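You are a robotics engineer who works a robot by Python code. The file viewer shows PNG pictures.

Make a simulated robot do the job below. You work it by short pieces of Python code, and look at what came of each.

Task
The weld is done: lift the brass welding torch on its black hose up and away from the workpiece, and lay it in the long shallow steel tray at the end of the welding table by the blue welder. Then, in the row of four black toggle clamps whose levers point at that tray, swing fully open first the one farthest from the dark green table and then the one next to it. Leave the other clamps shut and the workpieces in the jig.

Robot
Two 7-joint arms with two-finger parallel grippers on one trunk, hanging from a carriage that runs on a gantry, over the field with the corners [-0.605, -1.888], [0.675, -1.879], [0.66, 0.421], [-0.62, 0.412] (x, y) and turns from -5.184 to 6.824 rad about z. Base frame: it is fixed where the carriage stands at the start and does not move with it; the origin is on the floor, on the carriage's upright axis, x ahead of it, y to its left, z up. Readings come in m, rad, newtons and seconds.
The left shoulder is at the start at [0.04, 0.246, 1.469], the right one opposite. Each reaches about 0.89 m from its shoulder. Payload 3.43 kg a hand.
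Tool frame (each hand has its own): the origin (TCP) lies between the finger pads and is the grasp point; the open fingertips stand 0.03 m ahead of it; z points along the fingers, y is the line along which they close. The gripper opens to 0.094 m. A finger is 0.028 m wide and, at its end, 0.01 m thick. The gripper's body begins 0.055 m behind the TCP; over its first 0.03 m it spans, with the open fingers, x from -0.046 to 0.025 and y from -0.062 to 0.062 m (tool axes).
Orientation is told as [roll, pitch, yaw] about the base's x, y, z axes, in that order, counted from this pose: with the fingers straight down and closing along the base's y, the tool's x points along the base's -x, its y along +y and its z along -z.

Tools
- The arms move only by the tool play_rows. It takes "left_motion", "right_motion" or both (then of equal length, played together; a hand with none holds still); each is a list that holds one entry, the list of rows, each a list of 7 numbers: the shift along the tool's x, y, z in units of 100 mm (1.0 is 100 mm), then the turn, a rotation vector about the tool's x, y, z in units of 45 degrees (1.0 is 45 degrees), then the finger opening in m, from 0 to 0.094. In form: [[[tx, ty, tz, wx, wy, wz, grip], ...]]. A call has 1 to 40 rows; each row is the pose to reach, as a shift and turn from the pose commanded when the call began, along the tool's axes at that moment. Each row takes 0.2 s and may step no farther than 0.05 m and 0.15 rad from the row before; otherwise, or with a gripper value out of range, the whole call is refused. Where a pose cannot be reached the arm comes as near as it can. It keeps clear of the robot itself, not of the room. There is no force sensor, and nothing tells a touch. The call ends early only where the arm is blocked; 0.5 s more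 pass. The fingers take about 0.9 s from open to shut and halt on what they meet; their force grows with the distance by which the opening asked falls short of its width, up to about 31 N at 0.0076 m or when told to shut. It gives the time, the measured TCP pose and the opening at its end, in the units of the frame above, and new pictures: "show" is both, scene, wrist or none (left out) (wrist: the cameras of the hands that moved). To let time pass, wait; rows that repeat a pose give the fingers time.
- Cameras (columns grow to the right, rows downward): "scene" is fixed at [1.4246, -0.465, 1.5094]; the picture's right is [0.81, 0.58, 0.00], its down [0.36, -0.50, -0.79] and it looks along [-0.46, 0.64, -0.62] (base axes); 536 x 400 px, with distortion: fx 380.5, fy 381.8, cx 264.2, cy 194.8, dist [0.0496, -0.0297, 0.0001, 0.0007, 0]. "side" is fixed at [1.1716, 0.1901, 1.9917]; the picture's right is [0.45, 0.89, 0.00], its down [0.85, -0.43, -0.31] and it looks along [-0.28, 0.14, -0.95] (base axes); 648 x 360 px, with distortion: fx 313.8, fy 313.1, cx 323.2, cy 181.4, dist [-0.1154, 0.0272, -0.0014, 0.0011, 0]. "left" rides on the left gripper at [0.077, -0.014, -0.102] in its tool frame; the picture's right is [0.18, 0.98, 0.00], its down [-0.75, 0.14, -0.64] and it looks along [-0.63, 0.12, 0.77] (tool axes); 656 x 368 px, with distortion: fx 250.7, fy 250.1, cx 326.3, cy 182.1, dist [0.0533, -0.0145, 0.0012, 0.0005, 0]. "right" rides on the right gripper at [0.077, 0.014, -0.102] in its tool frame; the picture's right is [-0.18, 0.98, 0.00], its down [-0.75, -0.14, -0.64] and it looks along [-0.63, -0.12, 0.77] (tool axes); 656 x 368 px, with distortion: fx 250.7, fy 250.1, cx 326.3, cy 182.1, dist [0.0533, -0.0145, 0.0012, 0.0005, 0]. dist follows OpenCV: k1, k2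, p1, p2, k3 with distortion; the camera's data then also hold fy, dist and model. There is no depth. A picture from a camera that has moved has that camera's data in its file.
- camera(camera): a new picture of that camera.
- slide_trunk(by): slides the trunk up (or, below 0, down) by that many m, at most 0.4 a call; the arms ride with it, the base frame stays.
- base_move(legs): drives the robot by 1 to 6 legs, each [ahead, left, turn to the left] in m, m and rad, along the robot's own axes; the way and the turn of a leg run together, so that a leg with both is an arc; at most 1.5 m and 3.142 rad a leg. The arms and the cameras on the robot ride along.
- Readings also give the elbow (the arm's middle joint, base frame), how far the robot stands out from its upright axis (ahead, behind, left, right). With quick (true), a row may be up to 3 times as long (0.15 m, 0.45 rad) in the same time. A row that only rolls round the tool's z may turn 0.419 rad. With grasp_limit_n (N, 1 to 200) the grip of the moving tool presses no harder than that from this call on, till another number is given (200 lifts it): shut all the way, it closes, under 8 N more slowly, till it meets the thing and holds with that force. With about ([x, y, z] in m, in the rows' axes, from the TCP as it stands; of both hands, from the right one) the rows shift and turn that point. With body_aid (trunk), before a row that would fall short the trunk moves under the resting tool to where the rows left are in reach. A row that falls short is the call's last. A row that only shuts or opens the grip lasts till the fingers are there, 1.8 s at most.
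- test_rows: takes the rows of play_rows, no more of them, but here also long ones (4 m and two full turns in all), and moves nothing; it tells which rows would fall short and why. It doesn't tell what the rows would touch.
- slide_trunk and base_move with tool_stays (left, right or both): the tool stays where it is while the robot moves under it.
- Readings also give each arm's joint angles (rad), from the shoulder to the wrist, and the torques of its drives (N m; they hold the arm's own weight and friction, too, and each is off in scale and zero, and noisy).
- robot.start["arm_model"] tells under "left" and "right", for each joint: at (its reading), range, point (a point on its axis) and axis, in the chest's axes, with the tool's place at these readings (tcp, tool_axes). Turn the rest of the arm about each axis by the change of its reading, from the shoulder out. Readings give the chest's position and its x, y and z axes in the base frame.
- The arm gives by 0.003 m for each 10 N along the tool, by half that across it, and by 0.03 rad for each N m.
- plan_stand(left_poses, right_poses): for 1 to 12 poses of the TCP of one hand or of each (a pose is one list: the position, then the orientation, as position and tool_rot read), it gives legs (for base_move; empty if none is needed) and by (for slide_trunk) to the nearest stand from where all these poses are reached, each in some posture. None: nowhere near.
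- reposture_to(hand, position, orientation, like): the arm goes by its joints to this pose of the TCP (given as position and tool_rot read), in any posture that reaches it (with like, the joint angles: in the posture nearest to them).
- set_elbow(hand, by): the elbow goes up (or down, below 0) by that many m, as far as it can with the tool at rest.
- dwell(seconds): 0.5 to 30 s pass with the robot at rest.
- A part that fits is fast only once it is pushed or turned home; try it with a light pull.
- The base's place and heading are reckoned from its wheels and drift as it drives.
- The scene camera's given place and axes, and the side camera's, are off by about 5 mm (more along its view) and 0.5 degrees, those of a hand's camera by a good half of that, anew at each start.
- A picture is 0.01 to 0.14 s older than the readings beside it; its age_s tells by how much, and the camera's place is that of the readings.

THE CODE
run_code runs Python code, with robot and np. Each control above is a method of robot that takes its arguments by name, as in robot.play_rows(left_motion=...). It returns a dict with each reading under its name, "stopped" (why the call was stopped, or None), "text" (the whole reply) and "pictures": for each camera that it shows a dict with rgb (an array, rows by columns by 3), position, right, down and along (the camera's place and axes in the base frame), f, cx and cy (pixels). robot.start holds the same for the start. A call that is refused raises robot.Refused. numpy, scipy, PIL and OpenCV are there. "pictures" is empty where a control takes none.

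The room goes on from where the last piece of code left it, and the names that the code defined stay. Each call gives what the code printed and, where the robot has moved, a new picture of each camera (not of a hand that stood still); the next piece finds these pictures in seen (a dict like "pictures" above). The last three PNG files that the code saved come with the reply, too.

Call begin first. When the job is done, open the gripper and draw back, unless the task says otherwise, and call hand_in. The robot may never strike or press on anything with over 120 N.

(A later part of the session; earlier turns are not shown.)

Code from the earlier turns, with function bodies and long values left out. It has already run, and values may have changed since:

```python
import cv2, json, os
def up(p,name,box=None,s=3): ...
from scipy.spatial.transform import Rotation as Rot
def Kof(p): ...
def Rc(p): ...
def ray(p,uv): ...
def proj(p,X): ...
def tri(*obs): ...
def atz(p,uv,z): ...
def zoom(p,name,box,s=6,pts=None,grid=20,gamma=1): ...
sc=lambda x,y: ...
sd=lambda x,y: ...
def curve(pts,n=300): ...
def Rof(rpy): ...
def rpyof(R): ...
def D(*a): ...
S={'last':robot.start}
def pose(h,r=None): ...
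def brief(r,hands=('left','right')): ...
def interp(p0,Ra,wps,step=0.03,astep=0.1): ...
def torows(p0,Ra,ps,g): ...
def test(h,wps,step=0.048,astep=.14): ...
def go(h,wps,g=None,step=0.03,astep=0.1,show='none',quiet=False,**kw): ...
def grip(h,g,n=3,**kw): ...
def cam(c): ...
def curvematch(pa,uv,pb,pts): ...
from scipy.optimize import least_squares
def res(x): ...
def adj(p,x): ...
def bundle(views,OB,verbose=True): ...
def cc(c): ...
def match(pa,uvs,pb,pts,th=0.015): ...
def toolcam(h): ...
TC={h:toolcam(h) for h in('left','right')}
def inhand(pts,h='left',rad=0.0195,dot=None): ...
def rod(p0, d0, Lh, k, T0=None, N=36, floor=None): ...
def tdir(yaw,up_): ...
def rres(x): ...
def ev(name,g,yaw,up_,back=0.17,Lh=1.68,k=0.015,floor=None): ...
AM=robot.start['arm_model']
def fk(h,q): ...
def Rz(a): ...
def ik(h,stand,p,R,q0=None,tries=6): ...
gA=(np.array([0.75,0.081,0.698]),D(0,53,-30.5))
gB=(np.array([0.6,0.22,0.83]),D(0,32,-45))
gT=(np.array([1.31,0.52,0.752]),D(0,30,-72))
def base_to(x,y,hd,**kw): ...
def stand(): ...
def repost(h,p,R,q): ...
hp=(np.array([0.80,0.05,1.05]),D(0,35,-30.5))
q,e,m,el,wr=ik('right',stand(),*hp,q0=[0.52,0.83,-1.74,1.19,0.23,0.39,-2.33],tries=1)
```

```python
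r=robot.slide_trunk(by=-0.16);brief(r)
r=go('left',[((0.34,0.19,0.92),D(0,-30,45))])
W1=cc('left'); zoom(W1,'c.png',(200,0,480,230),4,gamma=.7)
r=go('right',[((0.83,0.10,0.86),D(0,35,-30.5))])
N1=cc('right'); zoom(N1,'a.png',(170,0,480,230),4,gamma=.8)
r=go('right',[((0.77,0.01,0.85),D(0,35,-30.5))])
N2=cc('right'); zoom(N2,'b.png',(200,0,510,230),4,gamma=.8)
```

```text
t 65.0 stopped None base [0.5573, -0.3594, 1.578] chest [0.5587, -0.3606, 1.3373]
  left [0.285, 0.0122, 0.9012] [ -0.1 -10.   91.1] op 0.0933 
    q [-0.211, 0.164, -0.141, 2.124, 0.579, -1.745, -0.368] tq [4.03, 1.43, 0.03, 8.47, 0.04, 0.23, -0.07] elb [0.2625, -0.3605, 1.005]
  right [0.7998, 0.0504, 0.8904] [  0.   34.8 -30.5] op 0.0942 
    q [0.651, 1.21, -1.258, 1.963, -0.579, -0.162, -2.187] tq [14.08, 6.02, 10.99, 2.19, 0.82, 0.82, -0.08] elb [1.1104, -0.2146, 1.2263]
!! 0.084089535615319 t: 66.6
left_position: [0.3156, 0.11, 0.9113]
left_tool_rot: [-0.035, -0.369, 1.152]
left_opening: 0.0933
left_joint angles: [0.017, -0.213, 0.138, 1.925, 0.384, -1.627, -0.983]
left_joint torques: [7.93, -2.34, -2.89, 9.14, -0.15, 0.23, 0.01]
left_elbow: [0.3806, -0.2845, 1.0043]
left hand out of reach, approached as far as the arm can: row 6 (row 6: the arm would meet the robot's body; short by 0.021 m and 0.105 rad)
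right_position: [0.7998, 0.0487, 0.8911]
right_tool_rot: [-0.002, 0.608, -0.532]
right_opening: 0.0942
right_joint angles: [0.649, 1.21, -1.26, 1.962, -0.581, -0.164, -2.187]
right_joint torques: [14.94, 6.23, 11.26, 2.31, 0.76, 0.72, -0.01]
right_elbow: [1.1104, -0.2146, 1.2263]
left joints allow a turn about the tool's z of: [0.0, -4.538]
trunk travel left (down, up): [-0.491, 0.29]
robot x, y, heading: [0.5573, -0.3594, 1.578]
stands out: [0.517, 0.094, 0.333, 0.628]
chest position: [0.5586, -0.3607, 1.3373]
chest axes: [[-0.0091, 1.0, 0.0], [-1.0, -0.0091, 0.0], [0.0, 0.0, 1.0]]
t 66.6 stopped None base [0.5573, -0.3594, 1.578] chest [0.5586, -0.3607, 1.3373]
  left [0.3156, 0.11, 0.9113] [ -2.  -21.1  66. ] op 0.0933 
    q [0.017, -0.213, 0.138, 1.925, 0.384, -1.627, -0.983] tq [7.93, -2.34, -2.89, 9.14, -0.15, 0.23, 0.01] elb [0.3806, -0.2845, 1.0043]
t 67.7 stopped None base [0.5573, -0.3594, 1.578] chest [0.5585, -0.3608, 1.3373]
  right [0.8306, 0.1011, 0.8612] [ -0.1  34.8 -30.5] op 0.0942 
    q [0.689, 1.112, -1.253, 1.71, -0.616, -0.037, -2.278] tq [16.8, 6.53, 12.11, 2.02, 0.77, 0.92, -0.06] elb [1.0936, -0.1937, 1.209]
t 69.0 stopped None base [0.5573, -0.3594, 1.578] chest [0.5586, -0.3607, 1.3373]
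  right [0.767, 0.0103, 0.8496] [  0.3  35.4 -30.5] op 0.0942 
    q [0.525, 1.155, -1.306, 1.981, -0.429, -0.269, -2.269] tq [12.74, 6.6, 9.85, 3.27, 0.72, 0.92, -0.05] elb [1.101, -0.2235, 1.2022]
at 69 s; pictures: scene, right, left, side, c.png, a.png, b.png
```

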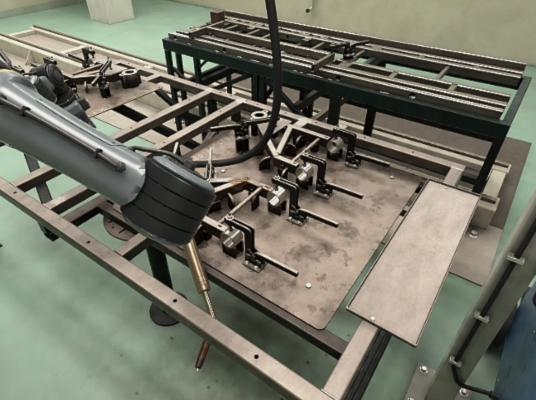

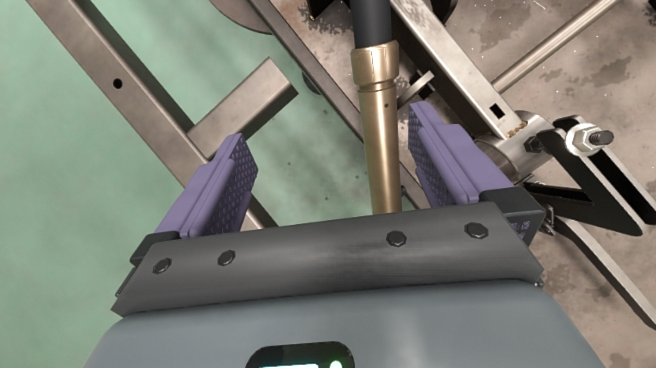

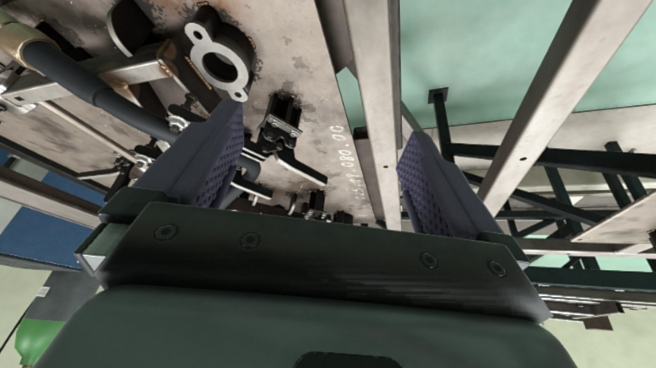

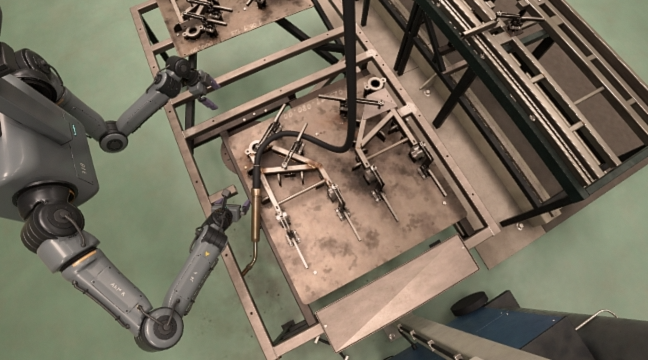

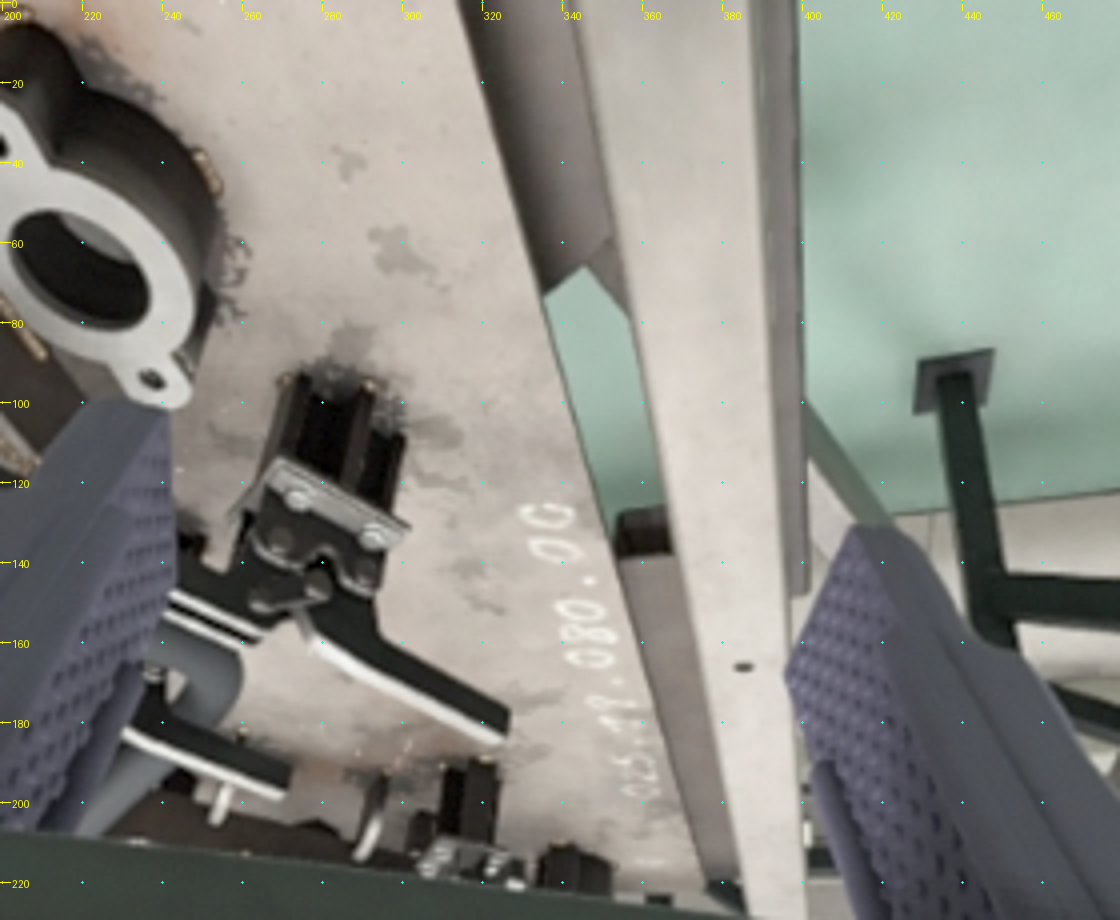

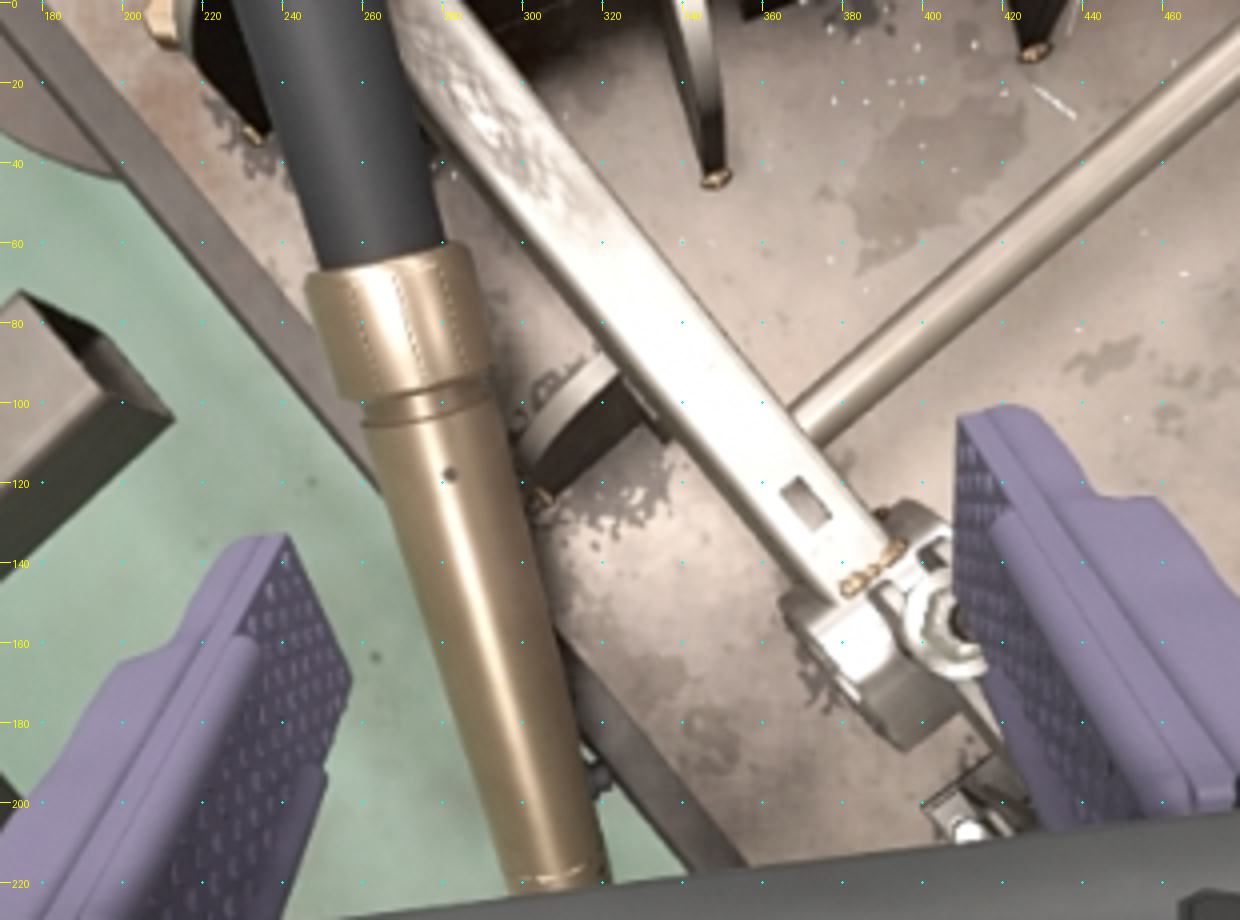

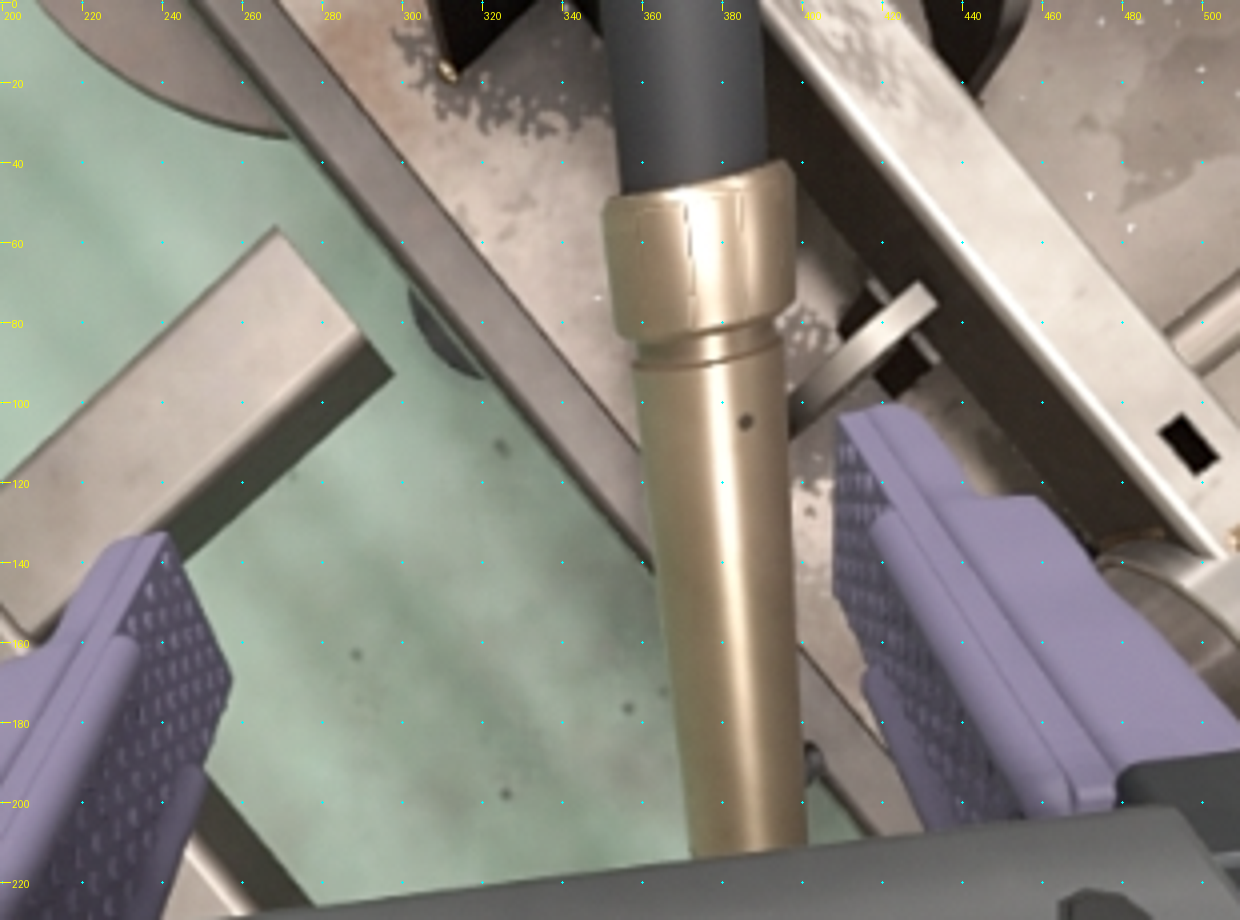

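```python
print('dot',tri((N1,(282,118)),(N2,(385.7,104.7))))
print('slot',tri((N1,(371,125)),(N2,(496.7,110.3))))
print('spat',tri((N1,(233,33)),(N2,(311.5,17))))
print('stub corner',tri((N1,(174.5,72)),(N2,(268.3,56))),tri((N1,(213,104)),(N2,(298,93.3))))
print('br top a',tri((N1,(319.5,87)),(N2,(429,69.7))),'b',tri((N1,(324.5,92.7)),(N2,(433.7,75.3))))
print('button',tri((N1,(319,193)),(N2,(402.5,190))))
match(N2,[(425,82.5),(418,88),(410,95),(403,101.5),(398,107)],N1,[(324.5,92.7),(316,99.5),(308,107),(303,113),(301,118)],0.005)
print('foot',atz(N1,(305,125),0.641))
def fitaxis(edges,a0,u0,rad=0.0195):
    u0=np.array(u0)/np.linalg.norm(u0);e1=np.cross([0,0,1],u0);e1/=np.linalg.norm(e1);e2=np.cross(u0,e1)
    def un(x): u=u0+x[2]*e1+x[3]*e2;return np.array(a0)+x[0]*e1+x[1]*e2,u/np.linalg.norm(u)
    def res(x):
        a,u=un(x);o=[]
        for p,l in edges:
            for uv in l:
                c,d=ray(p,uv);n=np.cross(d,u);n/=np.linalg.norm(n);o.append(abs(n@(a-c))-rad)
        return o
    f=least_squares(res,np.zeros(4));a,u=un(f.x);print(a,u,'yaw',np.degrees(np.arctan2(u[1],u[0])),'up',np.degrees(np.arcsin(u[2])),np.array(f.fun));return a,u
ha,hu=fitaxis([(N1,[(260.3,108),(295.3,218),(294,102),(321.7,216)]),(N2,[(357.7,93),(372,212),(395.3,88),(401.3,208)])],(0.75,0.081,0.698),(0.79,-0.46,-0.4))
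```

```text
dot (array([0.7494, 0.0852, 0.7092]), [0.0004, 0.0004])
slot (array([0.8193, 0.1539, 0.7218]), [0.0006, 0.0006])
spat (array([0.5958, 0.0976, 0.6345]), [0.0001, 0.0001])
stub corner (array([0.6338, 0.0239, 0.7115]), [0.0004, 0.0004]) (array([0.6703, 0.024 , 0.6771]), [0.001, 0.001])
br top a (array([0.7498, 0.1387, 0.7046]), [0.0004, 0.0004]) b (array([0.7573, 0.1394, 0.7027]), [0.0, 0.0])
button (array([0.843 , 0.0505, 0.6414]), [0.0011, 0.0011])
(425, 82.5) [(0, [0.754, 0.139, 0.68], 0.0028), (3, [0.754, 0.139, 0.682], 0.0026), (6, [0.754, 0.138, 0.684], 0.0024), (8, [0.754, 0.137, 0.685], 0.0023), (11, [0.755, 0.136, 0.687], 0.0021), (14, [0.755, 0.136, 0.689], 0.0019), (17, [0.755, 0.135, 0.691], 0.0017), (20, [0.755, 0.134, 0.692], 0.0015), (22, [0.756, 0.133, 0.693], 0.0014), (25, [0.756, 0.133, 0.695], 0.0012), (28, [0.756, 0.132, 0.697], 0.001), (31, [0.756, 0.131, 0.698], 0.0008), (33, [0.757, 0.131, 0.7], 0.0007), (36, [0.757, 0.13, 0.701], 0.0005), (39, [0.757, 0.129, 0.703], 0.0003), (42, [0.757, 0.128, 0.704], 0.0001), (44, [0.757, 0.128, 0.705], 0.0), (45, [0.758, 0.128, 0.706], 0.0), (48, [0.758, 0.127, 0.707], 0.0002), (51, [0.758, 0.126, 0.709], 0.0004), (53, [0.758, 0.126, 0.71], 0.0005), (56, [0.758, 0.125, 0.712], 0.0007), (59, [0.759, 0.124, 0.713], 0.0009), (62, [0.759, 0.124, 0.715], 0.0011), (64, [0.759, 0.123, 0.716], 0.0012), (67, [0.759, 0.123, 0.717], 0.0014), (70, [0.76, 0.122, 0.719], 0.0016), (72, [0.76, 0.122, 0.719], 0.0017), (75, [0.76, 0.121, 0.721], 0.0019), (78, [0.76, 0.12, 0.722], 0.0021), (80, [0.76, 0.12, 0.723], 0.0022), (83, [0.761, 0.119, 0.725], 0.0024), (86, [0.761, 0.119, 0.726], 0.0026), (88, [0.761, 0.118, 0.727], 0.0027), (91, [0.761, 0.117, 0.728], 0.0029), (94, [0.762, 0.117, 0.73], 0.0031), (96, [0.762, 0.116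, 0.731], 0.0032), (99, [0.762, 0.116, 0.732], 0.0034), (102, [0.762, 0.115, 0.733], 0.0036), (104, [0.762, 0.115, 0.734], 0.0037), (107, [0.763, 0.114, 0.736], 0.0039), (110, [0.763, 0.114, 0.737], 0.0041), (113, [0.763, 0.113, 0.738], 0.0043), (116, [0.763, 0.113, 0.739], 0.0045), (120, [0.764, 0.112, 0.741], 0.0048)]
(418, 88) [(7, [0.751, 0.137, 0.665], 0.0048), (11, [0.752, 0.136, 0.668], 0.0045), (14, [0.752, 0.135, 0.67], 0.0043), (18, [0.752, 0.134, 0.672], 0.004), (22, [0.753, 0.133, 0.675], 0.0037), (26, [0.753, 0.132, 0.677], 0.0034), (29, [0.753, 0.131, 0.679], 0.0032), (33, [0.754, 0.13, 0.681], 0.0029), (36, [0.754, 0.129, 0.683], 0.0027), (40, [0.754, 0.128, 0.685], 0.0024), (44, [0.755, 0.127, 0.688], 0.0021), (47, [0.755, 0.127, 0.689], 0.0019), (51, [0.755, 0.126, 0.692], 0.0016), (54, [0.755, 0.125, 0.693], 0.0014), (57, [0.756, 0.124, 0.695], 0.0012), (61, [0.756, 0.123, 0.697], 0.0009), (64, [0.756, 0.123, 0.699], 0.0007), (68, [0.757, 0.122, 0.701], 0.0004), (71, [0.757, 0.121, 0.702], 0.0002), (74, [0.757, 0.12, 0.704], 0.0), (75, [0.757, 0.12, 0.704], 0.0), (79, [0.758, 0.119, 0.706], 0.0003), (82, [0.758, 0.118, 0.708], 0.0005), (85, [0.758, 0.118, 0.71], 0.0007), (89, [0.758, 0.117, 0.712], 0.001), (92, [0.759, 0.116, 0.713], 0.0012), (95, [0.759, 0.116, 0.715], 0.0014), (99, [0.759, 0.115, 0.717], 0.0017), (102, [0.76, 0.114, 0.718], 0.0019), (105, [0.76, 0.114, 0.719], 0.0021), (109, [0.76, 0.113, 0.721], 0.0024), (112, [0.761, 0.112, 0.723], 0.0026), (116, [0.761, 0.111, 0.724], 0.0029), (121, [0.761, 0.11, 0.727], 0.0033), (126, [0.762, 0.11, 0.729], 0.0037), (132, [0.762, 0.109, 0.731], 0.0042)]
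(410, 95) [(53, [0.752, 0.124, 0.671], 0.0046), (59, [0.753, 0.122, 0.674], 0.0041), (64, [0.753, 0.121, 0.677], 0.0037), (70, [0.754, 0.12, 0.681], 0.0032), (75, [0.754, 0.119, 0.683], 0.0028), (80, [0.755, 0.117, 0.686], 0.0024), (85, [0.755, 0.116, 0.689], 0.002), (90, [0.756, 0.115, 0.692], 0.0016), (95, [0.756, 0.114, 0.694], 0.0012), (101, [0.757, 0.113, 0.698], 0.0007), (106, [0.757, 0.112, 0.7], 0.0003), (110, [0.757, 0.111, 0.702], 0.0), (112, [0.758, 0.11, 0.703], 0.0001), (119, [0.758, 0.109, 0.706], 0.0007), (129, [0.759, 0.107, 0.711], 0.0016)]
(403, 101.5) [(91, [0.753, 0.113, 0.673], 0.0045), (103, [0.754, 0.11, 0.679], 0.0034), (138, [0.758, 0.104, 0.695], 0.0)]
(398, 107) [(149, [0.757, 0.1, 0.684], 0.001)]
foot [0.7565 0.096  0.641 ]
[0.7453 0.0807 0.6892] [ 0.7852 -0.4568 -0.4181] yaw -30.18667350665175 up -24.714268187705095 [ 0.0001 -0.0003  0.0001 -0.0004 -0.0001 -0.0001 -0.0001  0.    ]
at 69 s; pictures: none, as the robot has not moved
```

```python
Rg2=D(0,52.7,-30.2); ax=ha+0.045*hu; gp3=ax+0.003*Rg2[:,2]; print(ax,gp3)
test('right',[(gp3-0.07*Rg2[:,2]+[0,0,.04],Rg2),(gp3-0.07*Rg2[:,2],Rg2),(gp3,Rg2)])
r=go('right',[(gp3-0.07*Rg2[:,2]+[0,0,.05],Rg2),(gp3-0.06*Rg2[:,2],Rg2)],g=0.062,step=.02,astep=.06)
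N3=cc('right'); zoom(N3,'a.png',(200,0,460,230),4,gamma=.8,pts=[ax,(0.7494,0.0852,0.7092),(0.7573,0.1394,0.7027),(0.757,0.111,0.702),(0.7565,0.096,0.641)])
```

```text
[0.7807 0.0601 0.6704] [0.7786 0.0613 0.6686]
every row is in reach
t 71.2 stopped None base [0.5573, -0.3594, 1.578] chest [0.5586, -0.3606, 1.3373]
  right [0.8205, 0.0381, 0.7019] [  0.1  52.7 -30. ] op 0.062 
    q [0.361, 0.876, -1.349, 1.229, -0.059, 0.412, -2.534] tq [12.56, 7.24, 7.67, 1.88, 0.73, 1.11, -0.02] elb [1.0443, -0.223, 1.1153]
at 71 s; pictures: scene, right, side, a.png
```

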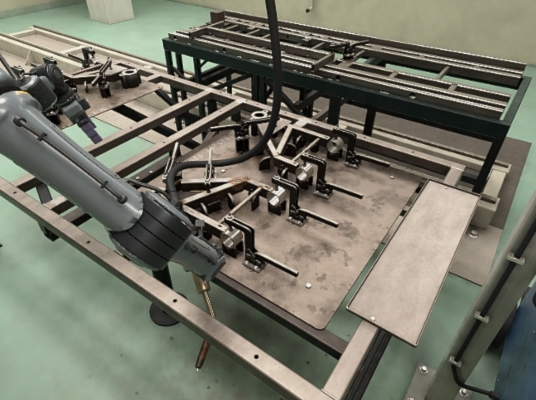

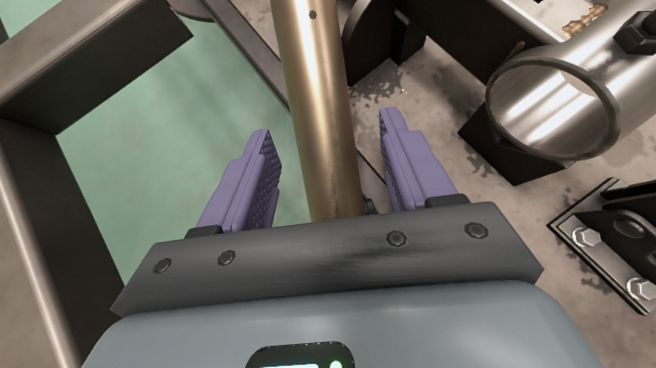

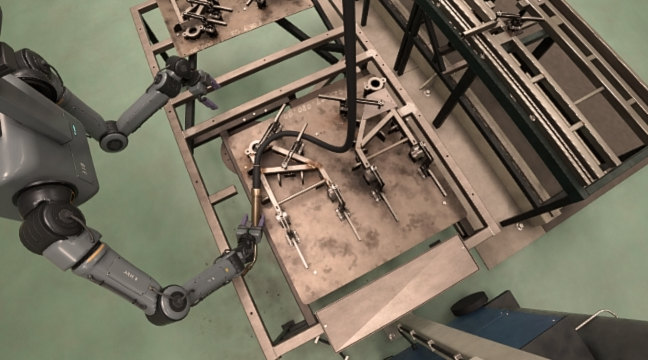

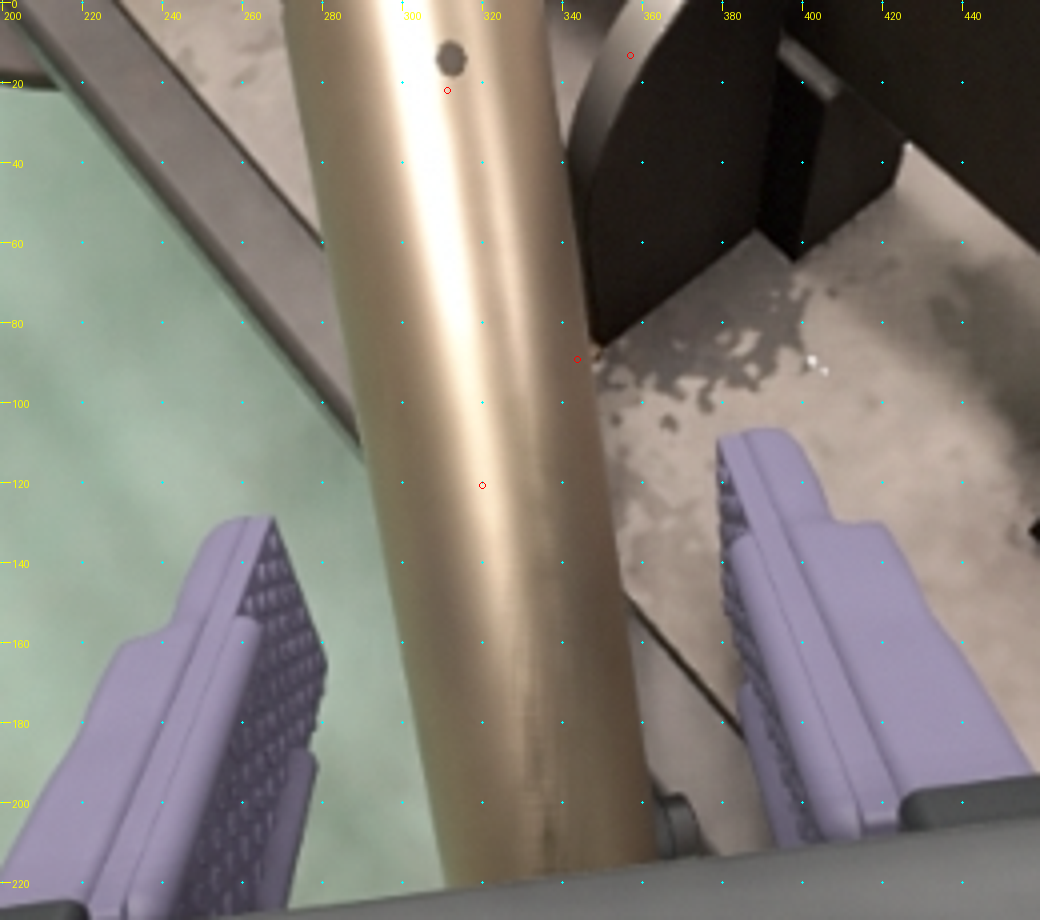

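```python
inhand([(270.5,3),(290.5,115),(311,220),(335.5,3),(349,105),(361,190)],'right',dot=(312.3,14))
N3r=N3
ha2,hu2=fitaxis([(N3,[(270.5,3),(290.5,115),(311,220),(335.5,3),(349,105),(361,190)])],ax,hu)
print(tri((N1,(282,118)),(N2,(385.7,104.7)),(N3,(312.3,14))))
print('foot',tri((N1,(303.5,126)),(N3,(349,87))))
print('spatter',tri((N2,(402,127)),(N3,(402.5,89.5))))
print('button',tri((N1,(319,193)),(N2,(402.5,190)),(N3,(369,205))))
```

```text
y -0.0026 z 0.0534 yaw 0.2 rear-down 28.2 res 0.0005 dot along 0.0579
[0.7819 0.0609 0.6718] [ 0.7868 -0.4571 -0.4148] yaw -30.156595170003165 up -24.507170607267938 [-0.0002  0.0005 -0.0002  0.     -0.0001  0.    ]
(array([0.7503, 0.0854, 0.7138]), [0.0005, 0.0015, 0.0011])
foot (array([0.7605, 0.0958, 0.6505]), [0.0026, 0.0026])
spatter (array([0.7873, 0.1074, 0.6592]), [0.0149, 0.0149])
button (array([0.843 , 0.0513, 0.6433]), [0.001, 0.0016, 0.0014])
at 71 s; pictures: none, as the robot has not moved
```

```python
p,R=pose('right'); gp4=p+Rg2@np.array([0,-0.0022,0.0564])
r=go('right',[(gp4,Rg2)],g=0.056,step=.01)
r=grip('right',0.0,n=4)
N4=cc('right'); zoom(N4,'a.png',(230,0,430,230),4)
```

```text
t 72.7 stopped None base [0.5573, -0.3594, 1.578] chest [0.5589, -0.3608, 1.3373]
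  right [0.7821, 0.0566, 0.669] [  0.2  52.8 -30. ] op 0.0558 
    q [0.396, 0.707, -1.368, 1.04, -0.066, 0.429, -2.55] tq [13.99, 5.26, 7.2, 1.87, 0.69, 1.02, 0.01] elb [0.9992, -0.1991, 1.085]
t 74.3 stopped None base [0.5573, -0.3594, 1.578] chest [0.5586, -0.3607, 1.3373]
  right [0.7825, 0.0589, 0.6689] [  0.2  52.7 -30.2] op 0.0438 
    q [0.394, 0.707, -1.367, 1.044, -0.065, 0.424, -2.548] tq [14.75, 5.44, 7.16, 1.46, 0.68, 1.14, -0.03] elb [0.9998, -0.2031, 1.0818]
at 74 s; pictures: scene, right, side, a.png
```

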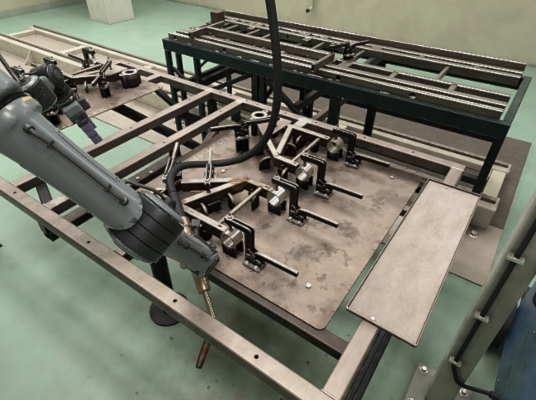

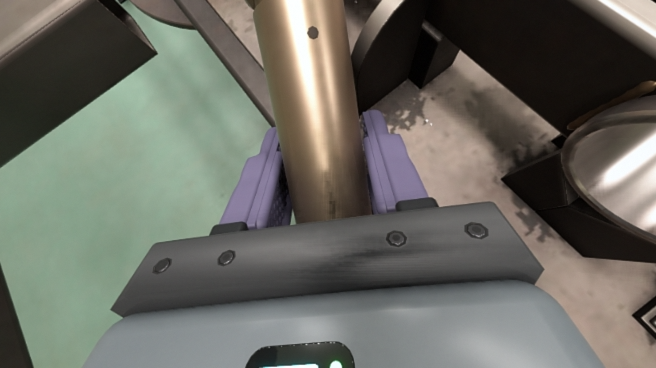

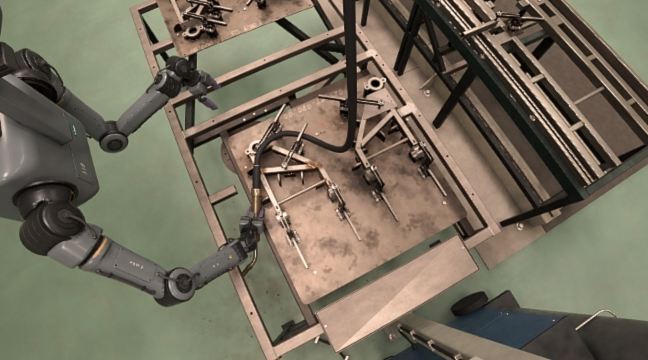

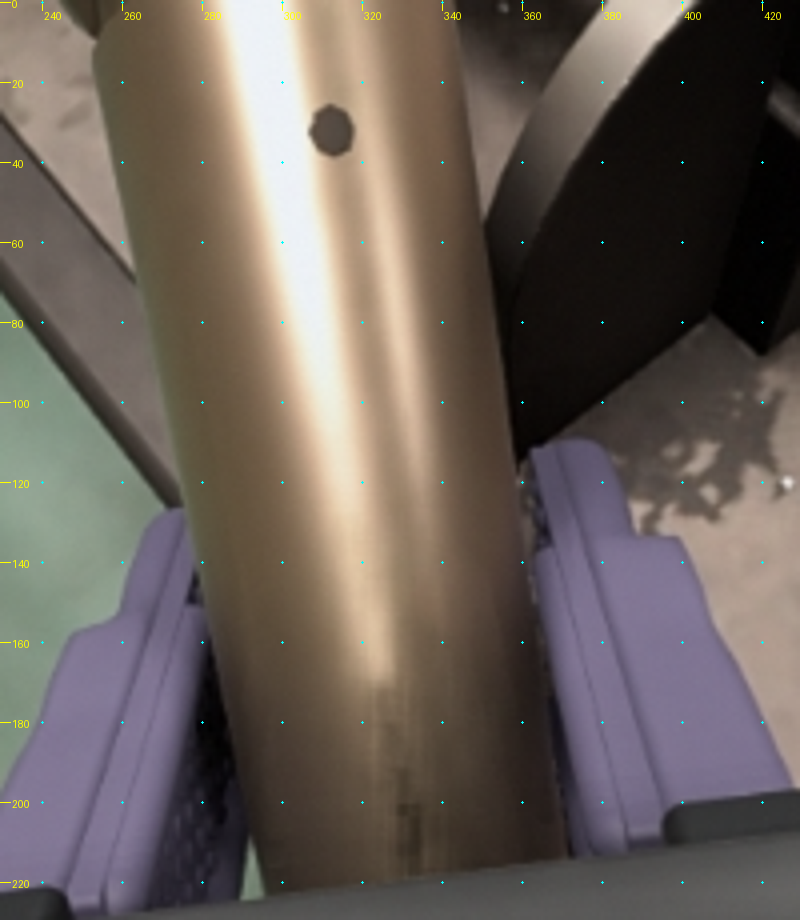

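```python
inhand([(252.7,16),(273,115),(296,221),(344,8),(357.3,105),(371,210)],'right',dot=(312.3,32))
r=grip('right',0.0,n=3)
zoom(cc('right'),'a.png',(300,60,440,220),7,gamma=.55)
zoom(cc('scene'),'b.png',(150,190,260,310),8,gamma=.7)
print(proj(TC['right'],[[0.014,0.022,0.03],[-0.014,0.022,0.03],[0.014,-0.022,0.03],[-0.014,-0.022,0.03]]))
```

```text
y 0.0003 z -0.0037 yaw -0.1 rear-down 26.9 res 0.0003 dot along 0.0584
t 75.0 stopped None base [0.5573, -0.3594, 1.578] chest [0.5586, -0.3607, 1.3373]
  right [0.7825, 0.0589, 0.6688] [  0.2  52.7 -30.2] op 0.0438 
    q [0.394, 0.707, -1.367, 1.044, -0.065, 0.424, -2.548] tq [14.71, 5.56, 7.21, 1.57, 0.68, 1.05, 0.02] elb [0.9998, -0.2031, 1.0818]
[[360.2017 113.2643]
 [364.5743 154.5857]
 [284.1687 126.6236]
 [296.8029 165.1226]]
at 75 s; pictures: scene, side, a.png, b.png
```

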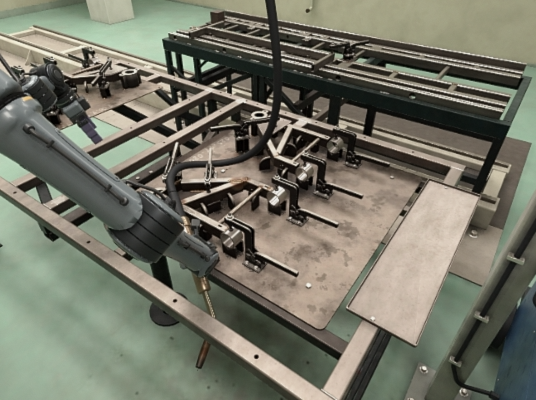

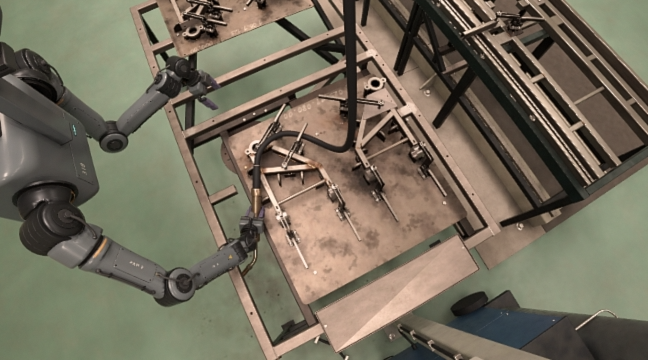

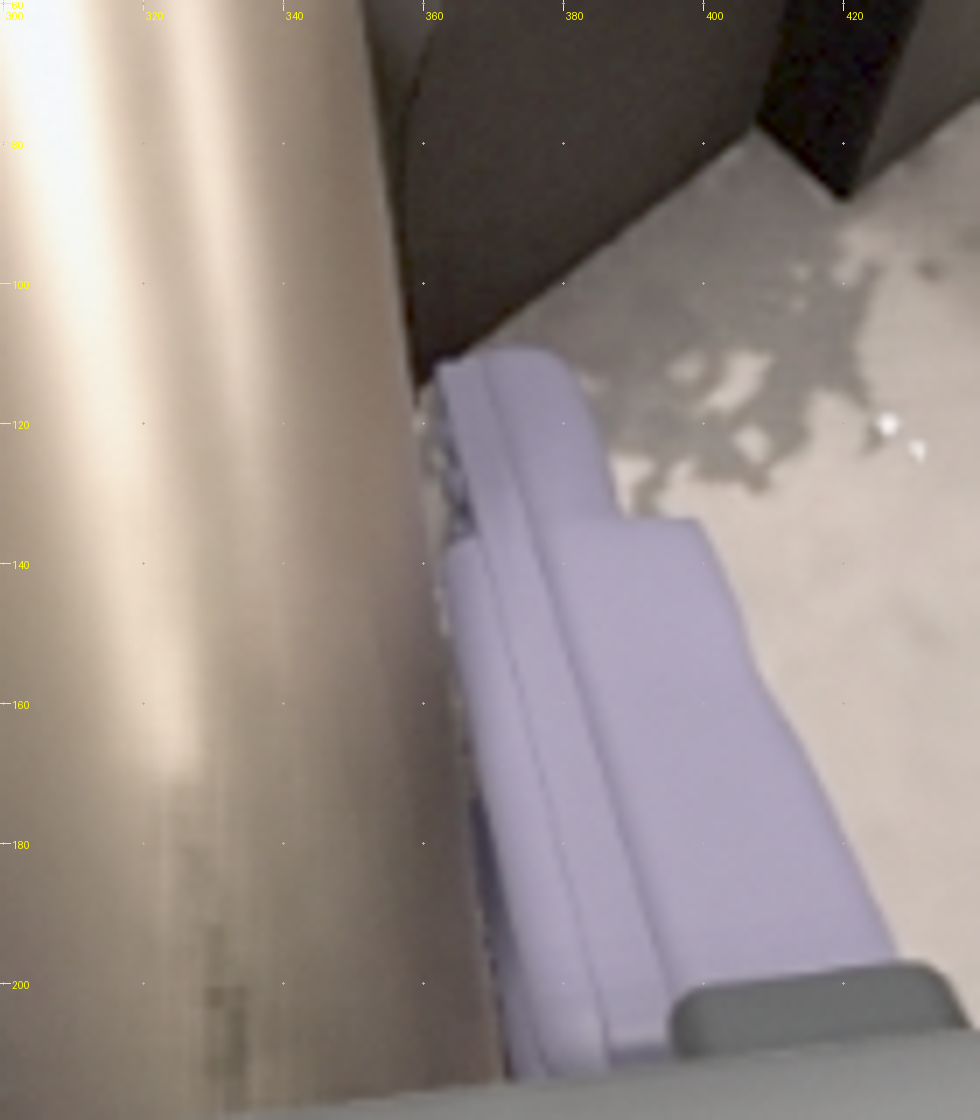

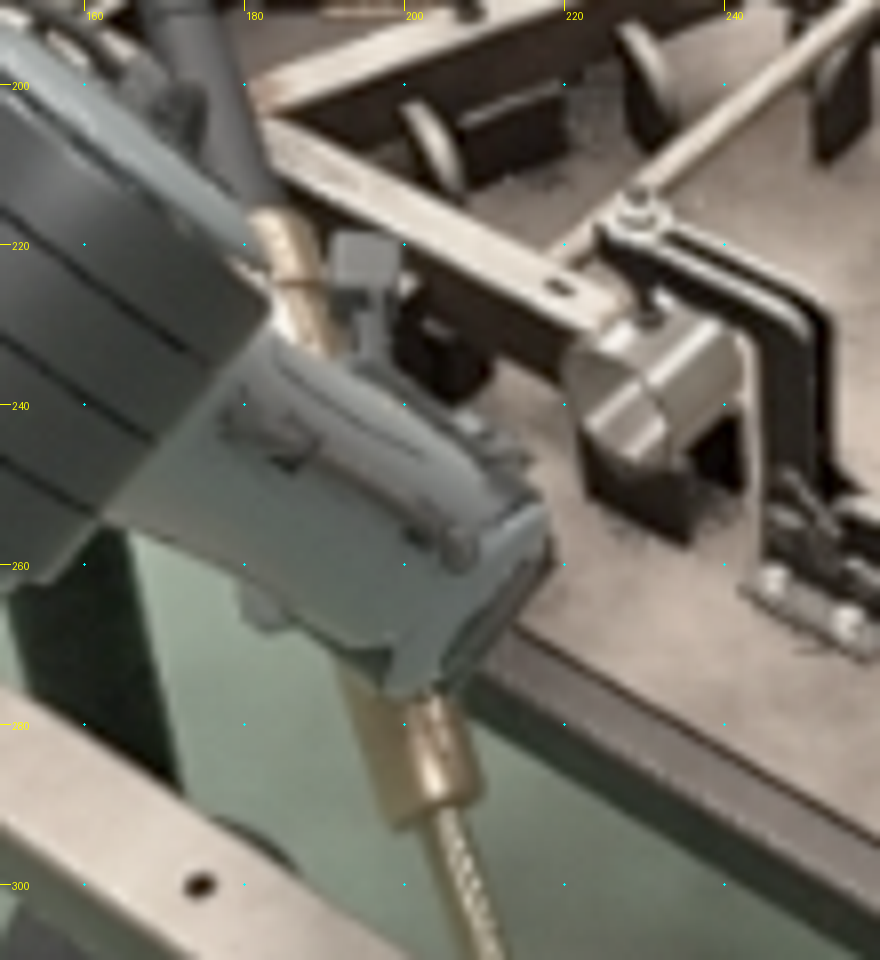

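```python
c,d=ray(TC['right'],(363.5,137)); 
for x in(0.014,0.016,0.018): print('rail end',c+d*(x-c[0])/d[0])
r=robot.set_elbow(hand='left',by=0.1); brief(r,('left',))
r=go('left',[((0.36,0.20,0.95),D(0,-22,48))])
def dotpx(p,guess):
    g=cv2.GaussianBlur(p['rgb'].astype(np.float32).mean(2),(0,0),1.2);bl=cv2.GaussianBlur(g,(0,0),3)-cv2.medianBlur(g.astype(np.uint8),21)
    u,v=map(int,guess);v0=max(v-22,0);w=bl[v0:v+22,u-14:u+14];j,i=np.unravel_index(w.argmin(),w.shape)
    m=np.clip(w.min()*.5-w,0,None);yy,xx=np.mgrid[:w.shape[0],:w.shape[1]];m*=((yy-j)**2+(xx-i)**2<64)
    return np.array([(m*xx).sum()/m.sum()+u-14,(m*yy).sum()/m.sum()+v0])
print(dotpx(N4,(312,32)))
def tp(g,yaw,e,rel=26.9): return (np.array(g,float),D(0,rel-e,yaw))
r=go('right',[tp((0.785,0.058,0.69),-30.2,-22.5)],step=.005,astep=.02)
N5=cc('right');print(dotpx(N5,(312,32)))
def watch():
    zoom(cc('left'),'a.png',(200,30,480,230),4,gamma=.7,grid=0); zoom(cc('side'),'b.png',(200,70,400,300),5,gamma=.7,grid=0)
watch()
```

```text
rail end [0.014  0.0209 0.0041]
rail end [0.016  0.0207 0.0008]
rail end [ 0.018   0.0205 -0.0026]
t 75.5 stopped None base [0.5573, -0.3594, 1.578] chest [0.5586, -0.3607, 1.3373]
  left [0.3154, 0.1099, 0.9113] [ -2.  -21.1  66.1] op 0.0933 
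    q [0.017, -0.211, 0.136, 1.927, 0.384, -1.627, -0.981] tq [8.19, -3.16, -2.98, 8.68, -0.23, 0.19, -0.05] elb [0.3806, -0.2845, 1.0043]
t 76.8 stopped None base [0.5573, -0.3594, 1.578] chest [0.5586, -0.3608, 1.3374]
  left [0.3611, 0.2014, 0.9507] [ -0.3 -21.9  48.4] op 0.0933 
    q [0.316, -0.194, 0.065, 1.655, 0.496, -1.703, -1.25] tq [12.71, -4.7, -2.62, 8.93, -0.31, 0.22, -0.03] elb [0.3732, -0.1873, 1.0289]
[313.0094  32.5567]
t 78.1 stopped None base [0.5573, -0.3594, 1.578] chest [0.5579, -0.36, 1.3376]
  right [0.7876, 0.0551, 0.6903] [ -1.1  49.4 -31.2] op 0.0434 
    q [0.417, 0.791, -1.37, 1.194, -0.117, 0.311, -2.517] tq [20.76, 4.42, 11.36, 4.03, 1.75, 3.02, -0.36] elb [1.0221, -0.203, 1.1025]
[316.8779  34.4157]
at 78 s; pictures: scene, right, left, side, a.png, b.png
```

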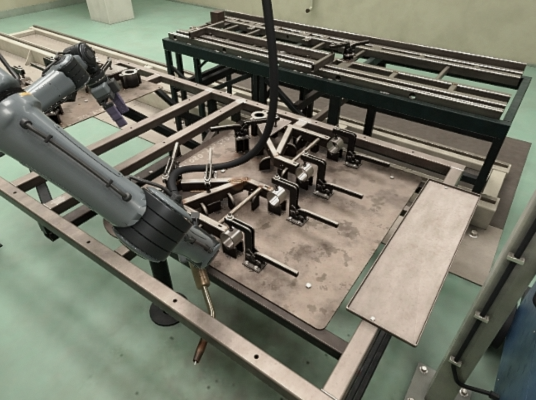

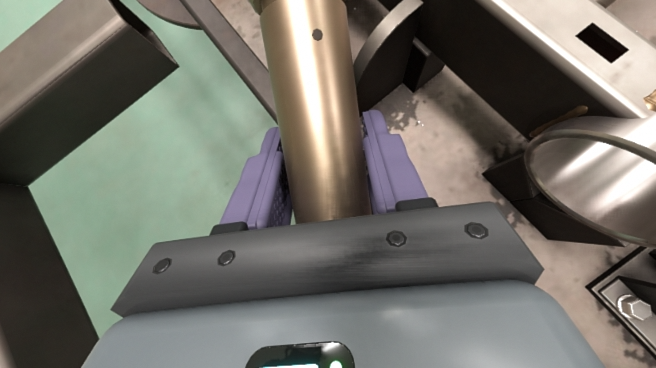

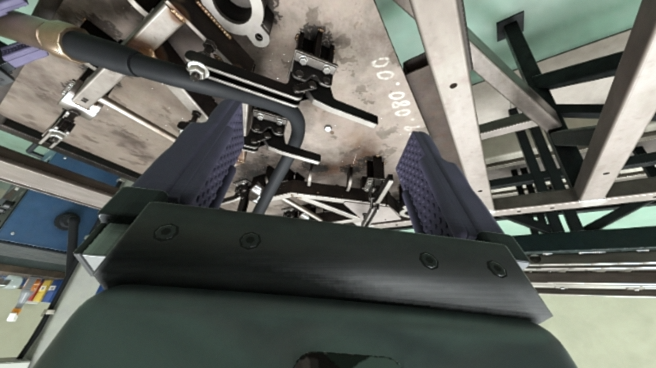

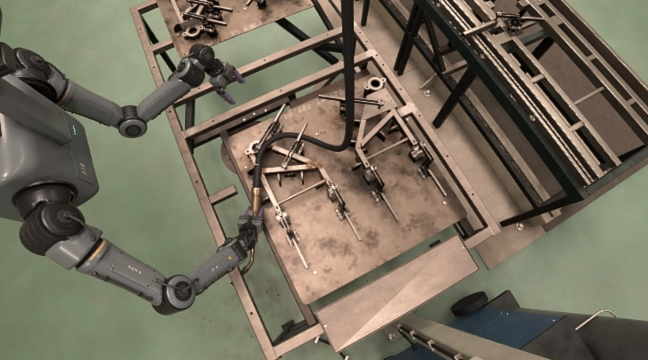

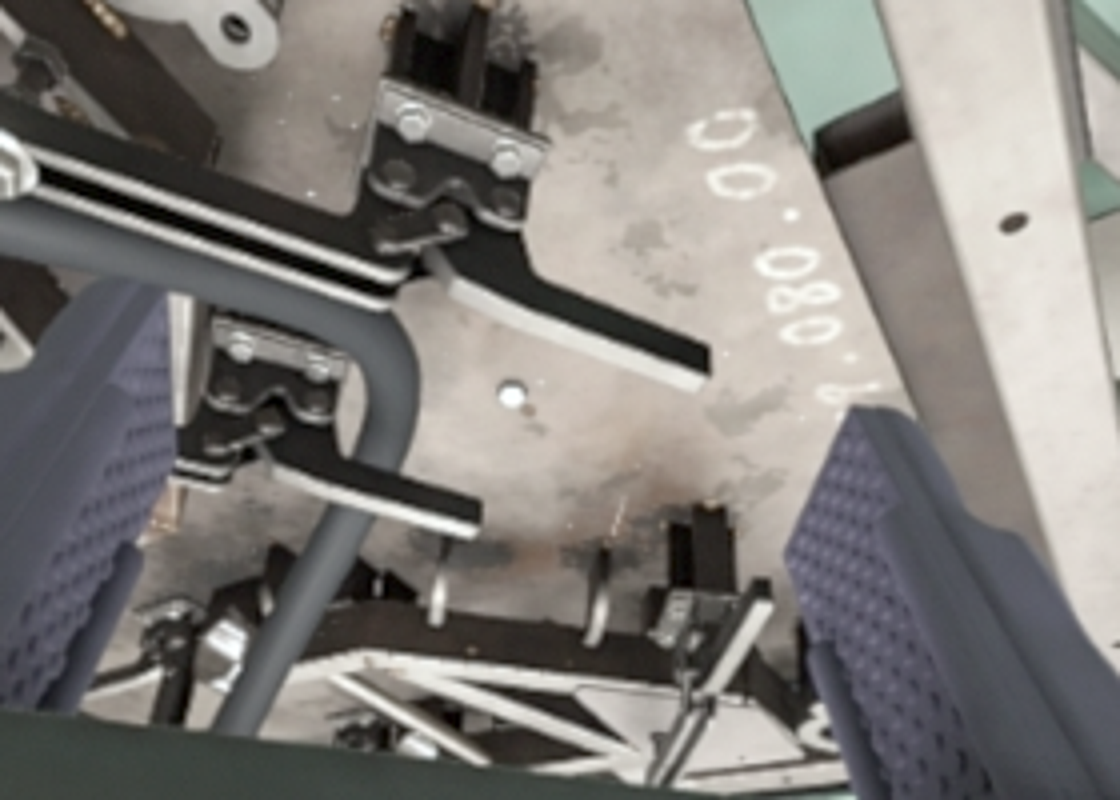

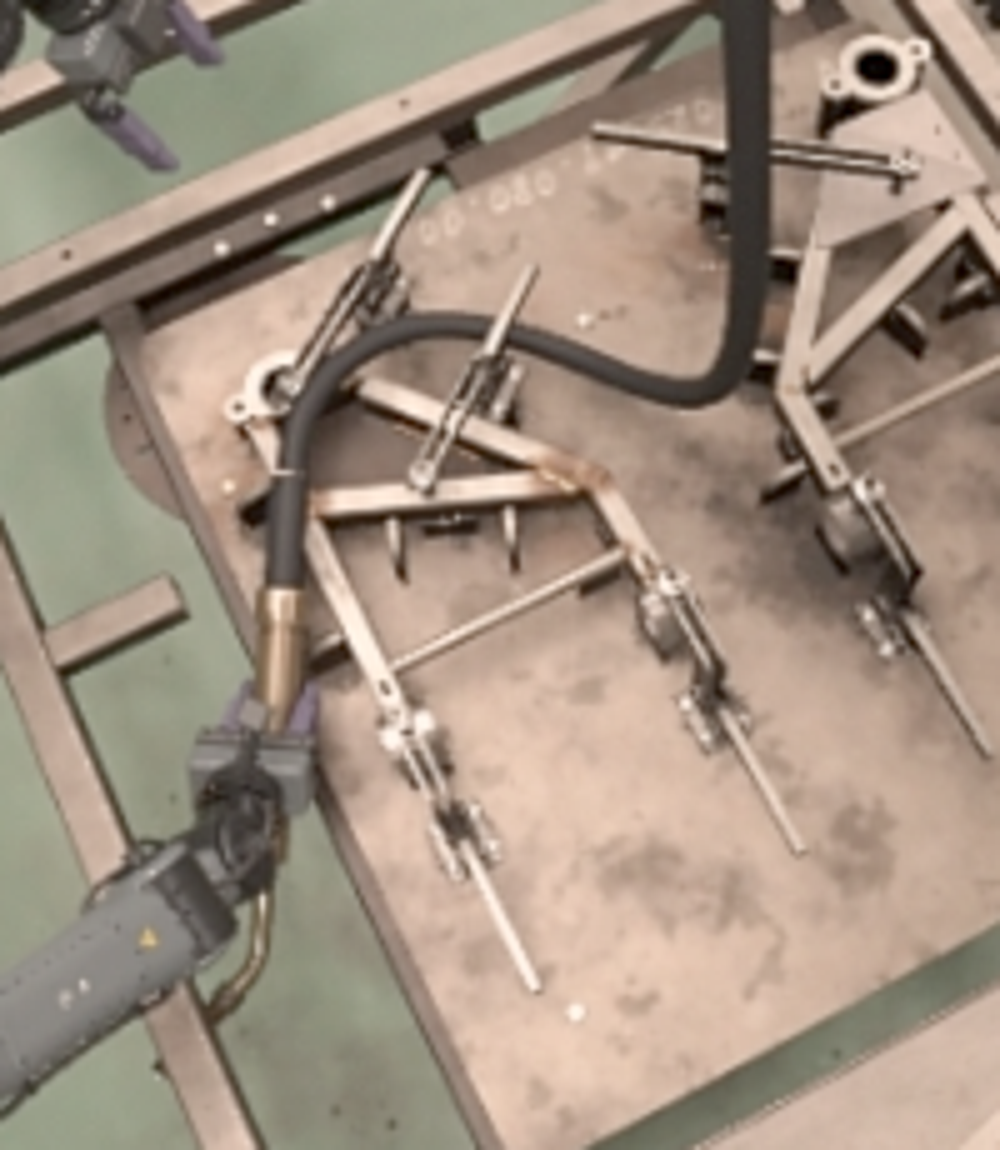

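```python
def jac(h,q):
    p,R,pts,axs=fk(h,q);return np.vstack([np.cross(axs,p-pts).T,axs.T]),p,R
def wrench(h,r,t0):
    q=np.array(r[h+'_joint angles']);J,p,R=jac(h,q);dt=np.array(r[h+'_joint torques'])-t0
    sg=np.array([.8,.8,.5,.5,.1,.1,.07]);w=np.linalg.lstsq(-J.T/sg[:,None],dt/sg,rcond=None)[0];B=Rz(r['robot x, y, heading'][2])
    print('F base',(B@w[:3]).round(1),'M tool',(R.T@w[3:]).round(2),'res',(dt+J.T@w).round(2));return w
wrench('right',S['last'],np.array([14.3,5.7,7.8,1.9,0.7,1.05,0.0]))
zoom(N5,'a.png',(230,0,430,230),4)
```

```text
F base [-0.8 -8.3 -4.8] M tool [-2.4  -0.58  0.36] res [ 0.13  0.02 -0.1   0.    0.    0.    0.  ]
at 78 s; pictures: a.png
```

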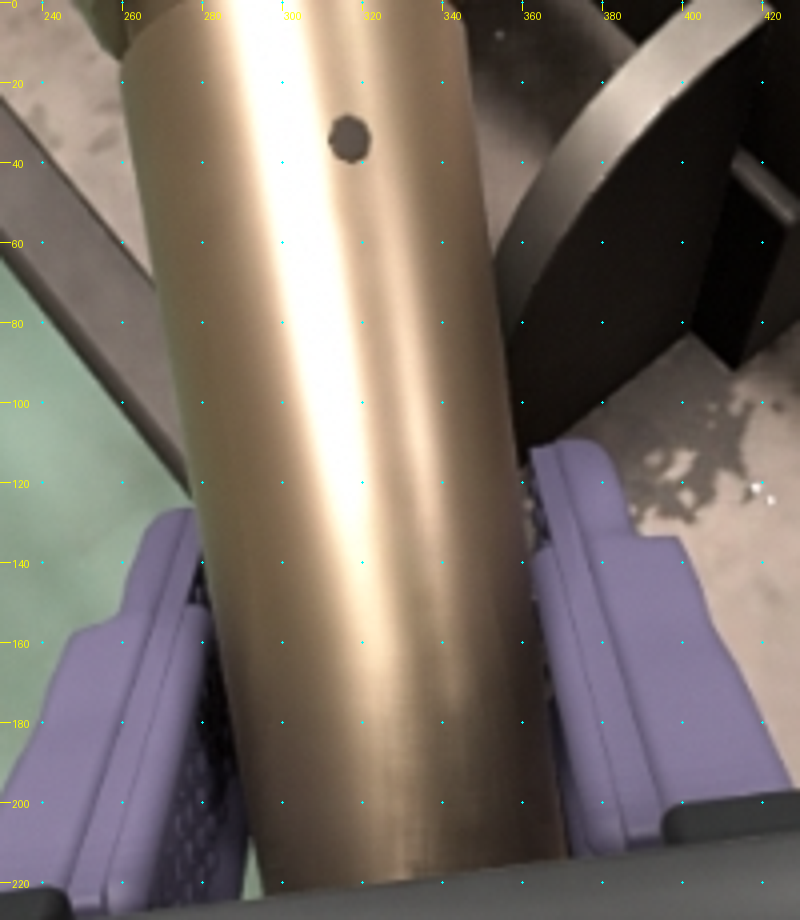

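```python
Wref=cc('left')
def tipw():
    p,R=pose('right');rel=np.radians(26.9);u=R@np.array([-np.cos(rel),0,-np.sin(rel)]);t=R[:,1];n=np.cross(u,t)
    return p+0.305*u-0.078*t+0.035*n, p-0.2*u
def chk():
    global Nn
    Nn=cc('right');S['dot']=dotpx(Nn,S.get('dot',(317,34)));print('dot',S['dot'],'tip/sr',*tipw())
r=go('right',[tp((0.783,0.065,0.725),-28,-22)],step=.005,astep=.02);chk();watch()
```

```text
t 80.3 stopped None base [0.5573, -0.3594, 1.578] chest [0.5576, -0.3601, 1.3376]
  right [0.7778, 0.0654, 0.7231] [  0.6  49.2 -28.2] op 0.0436 
    q [0.461, 0.853, -1.372, 1.318, -0.159, 0.253, -2.515] tq [24.43, 5.16, 14.04, 6.18, 1.86, 4.16, -0.54] elb [1.0349, -0.1988, 1.1183]
dot [323.4879  38.1328] tip/sr [ 0.9999 -0.1442  0.6391] [0.6152 0.1537 0.799 ]
at 81 s; pictures: scene, right, side, a.png, b.png
```

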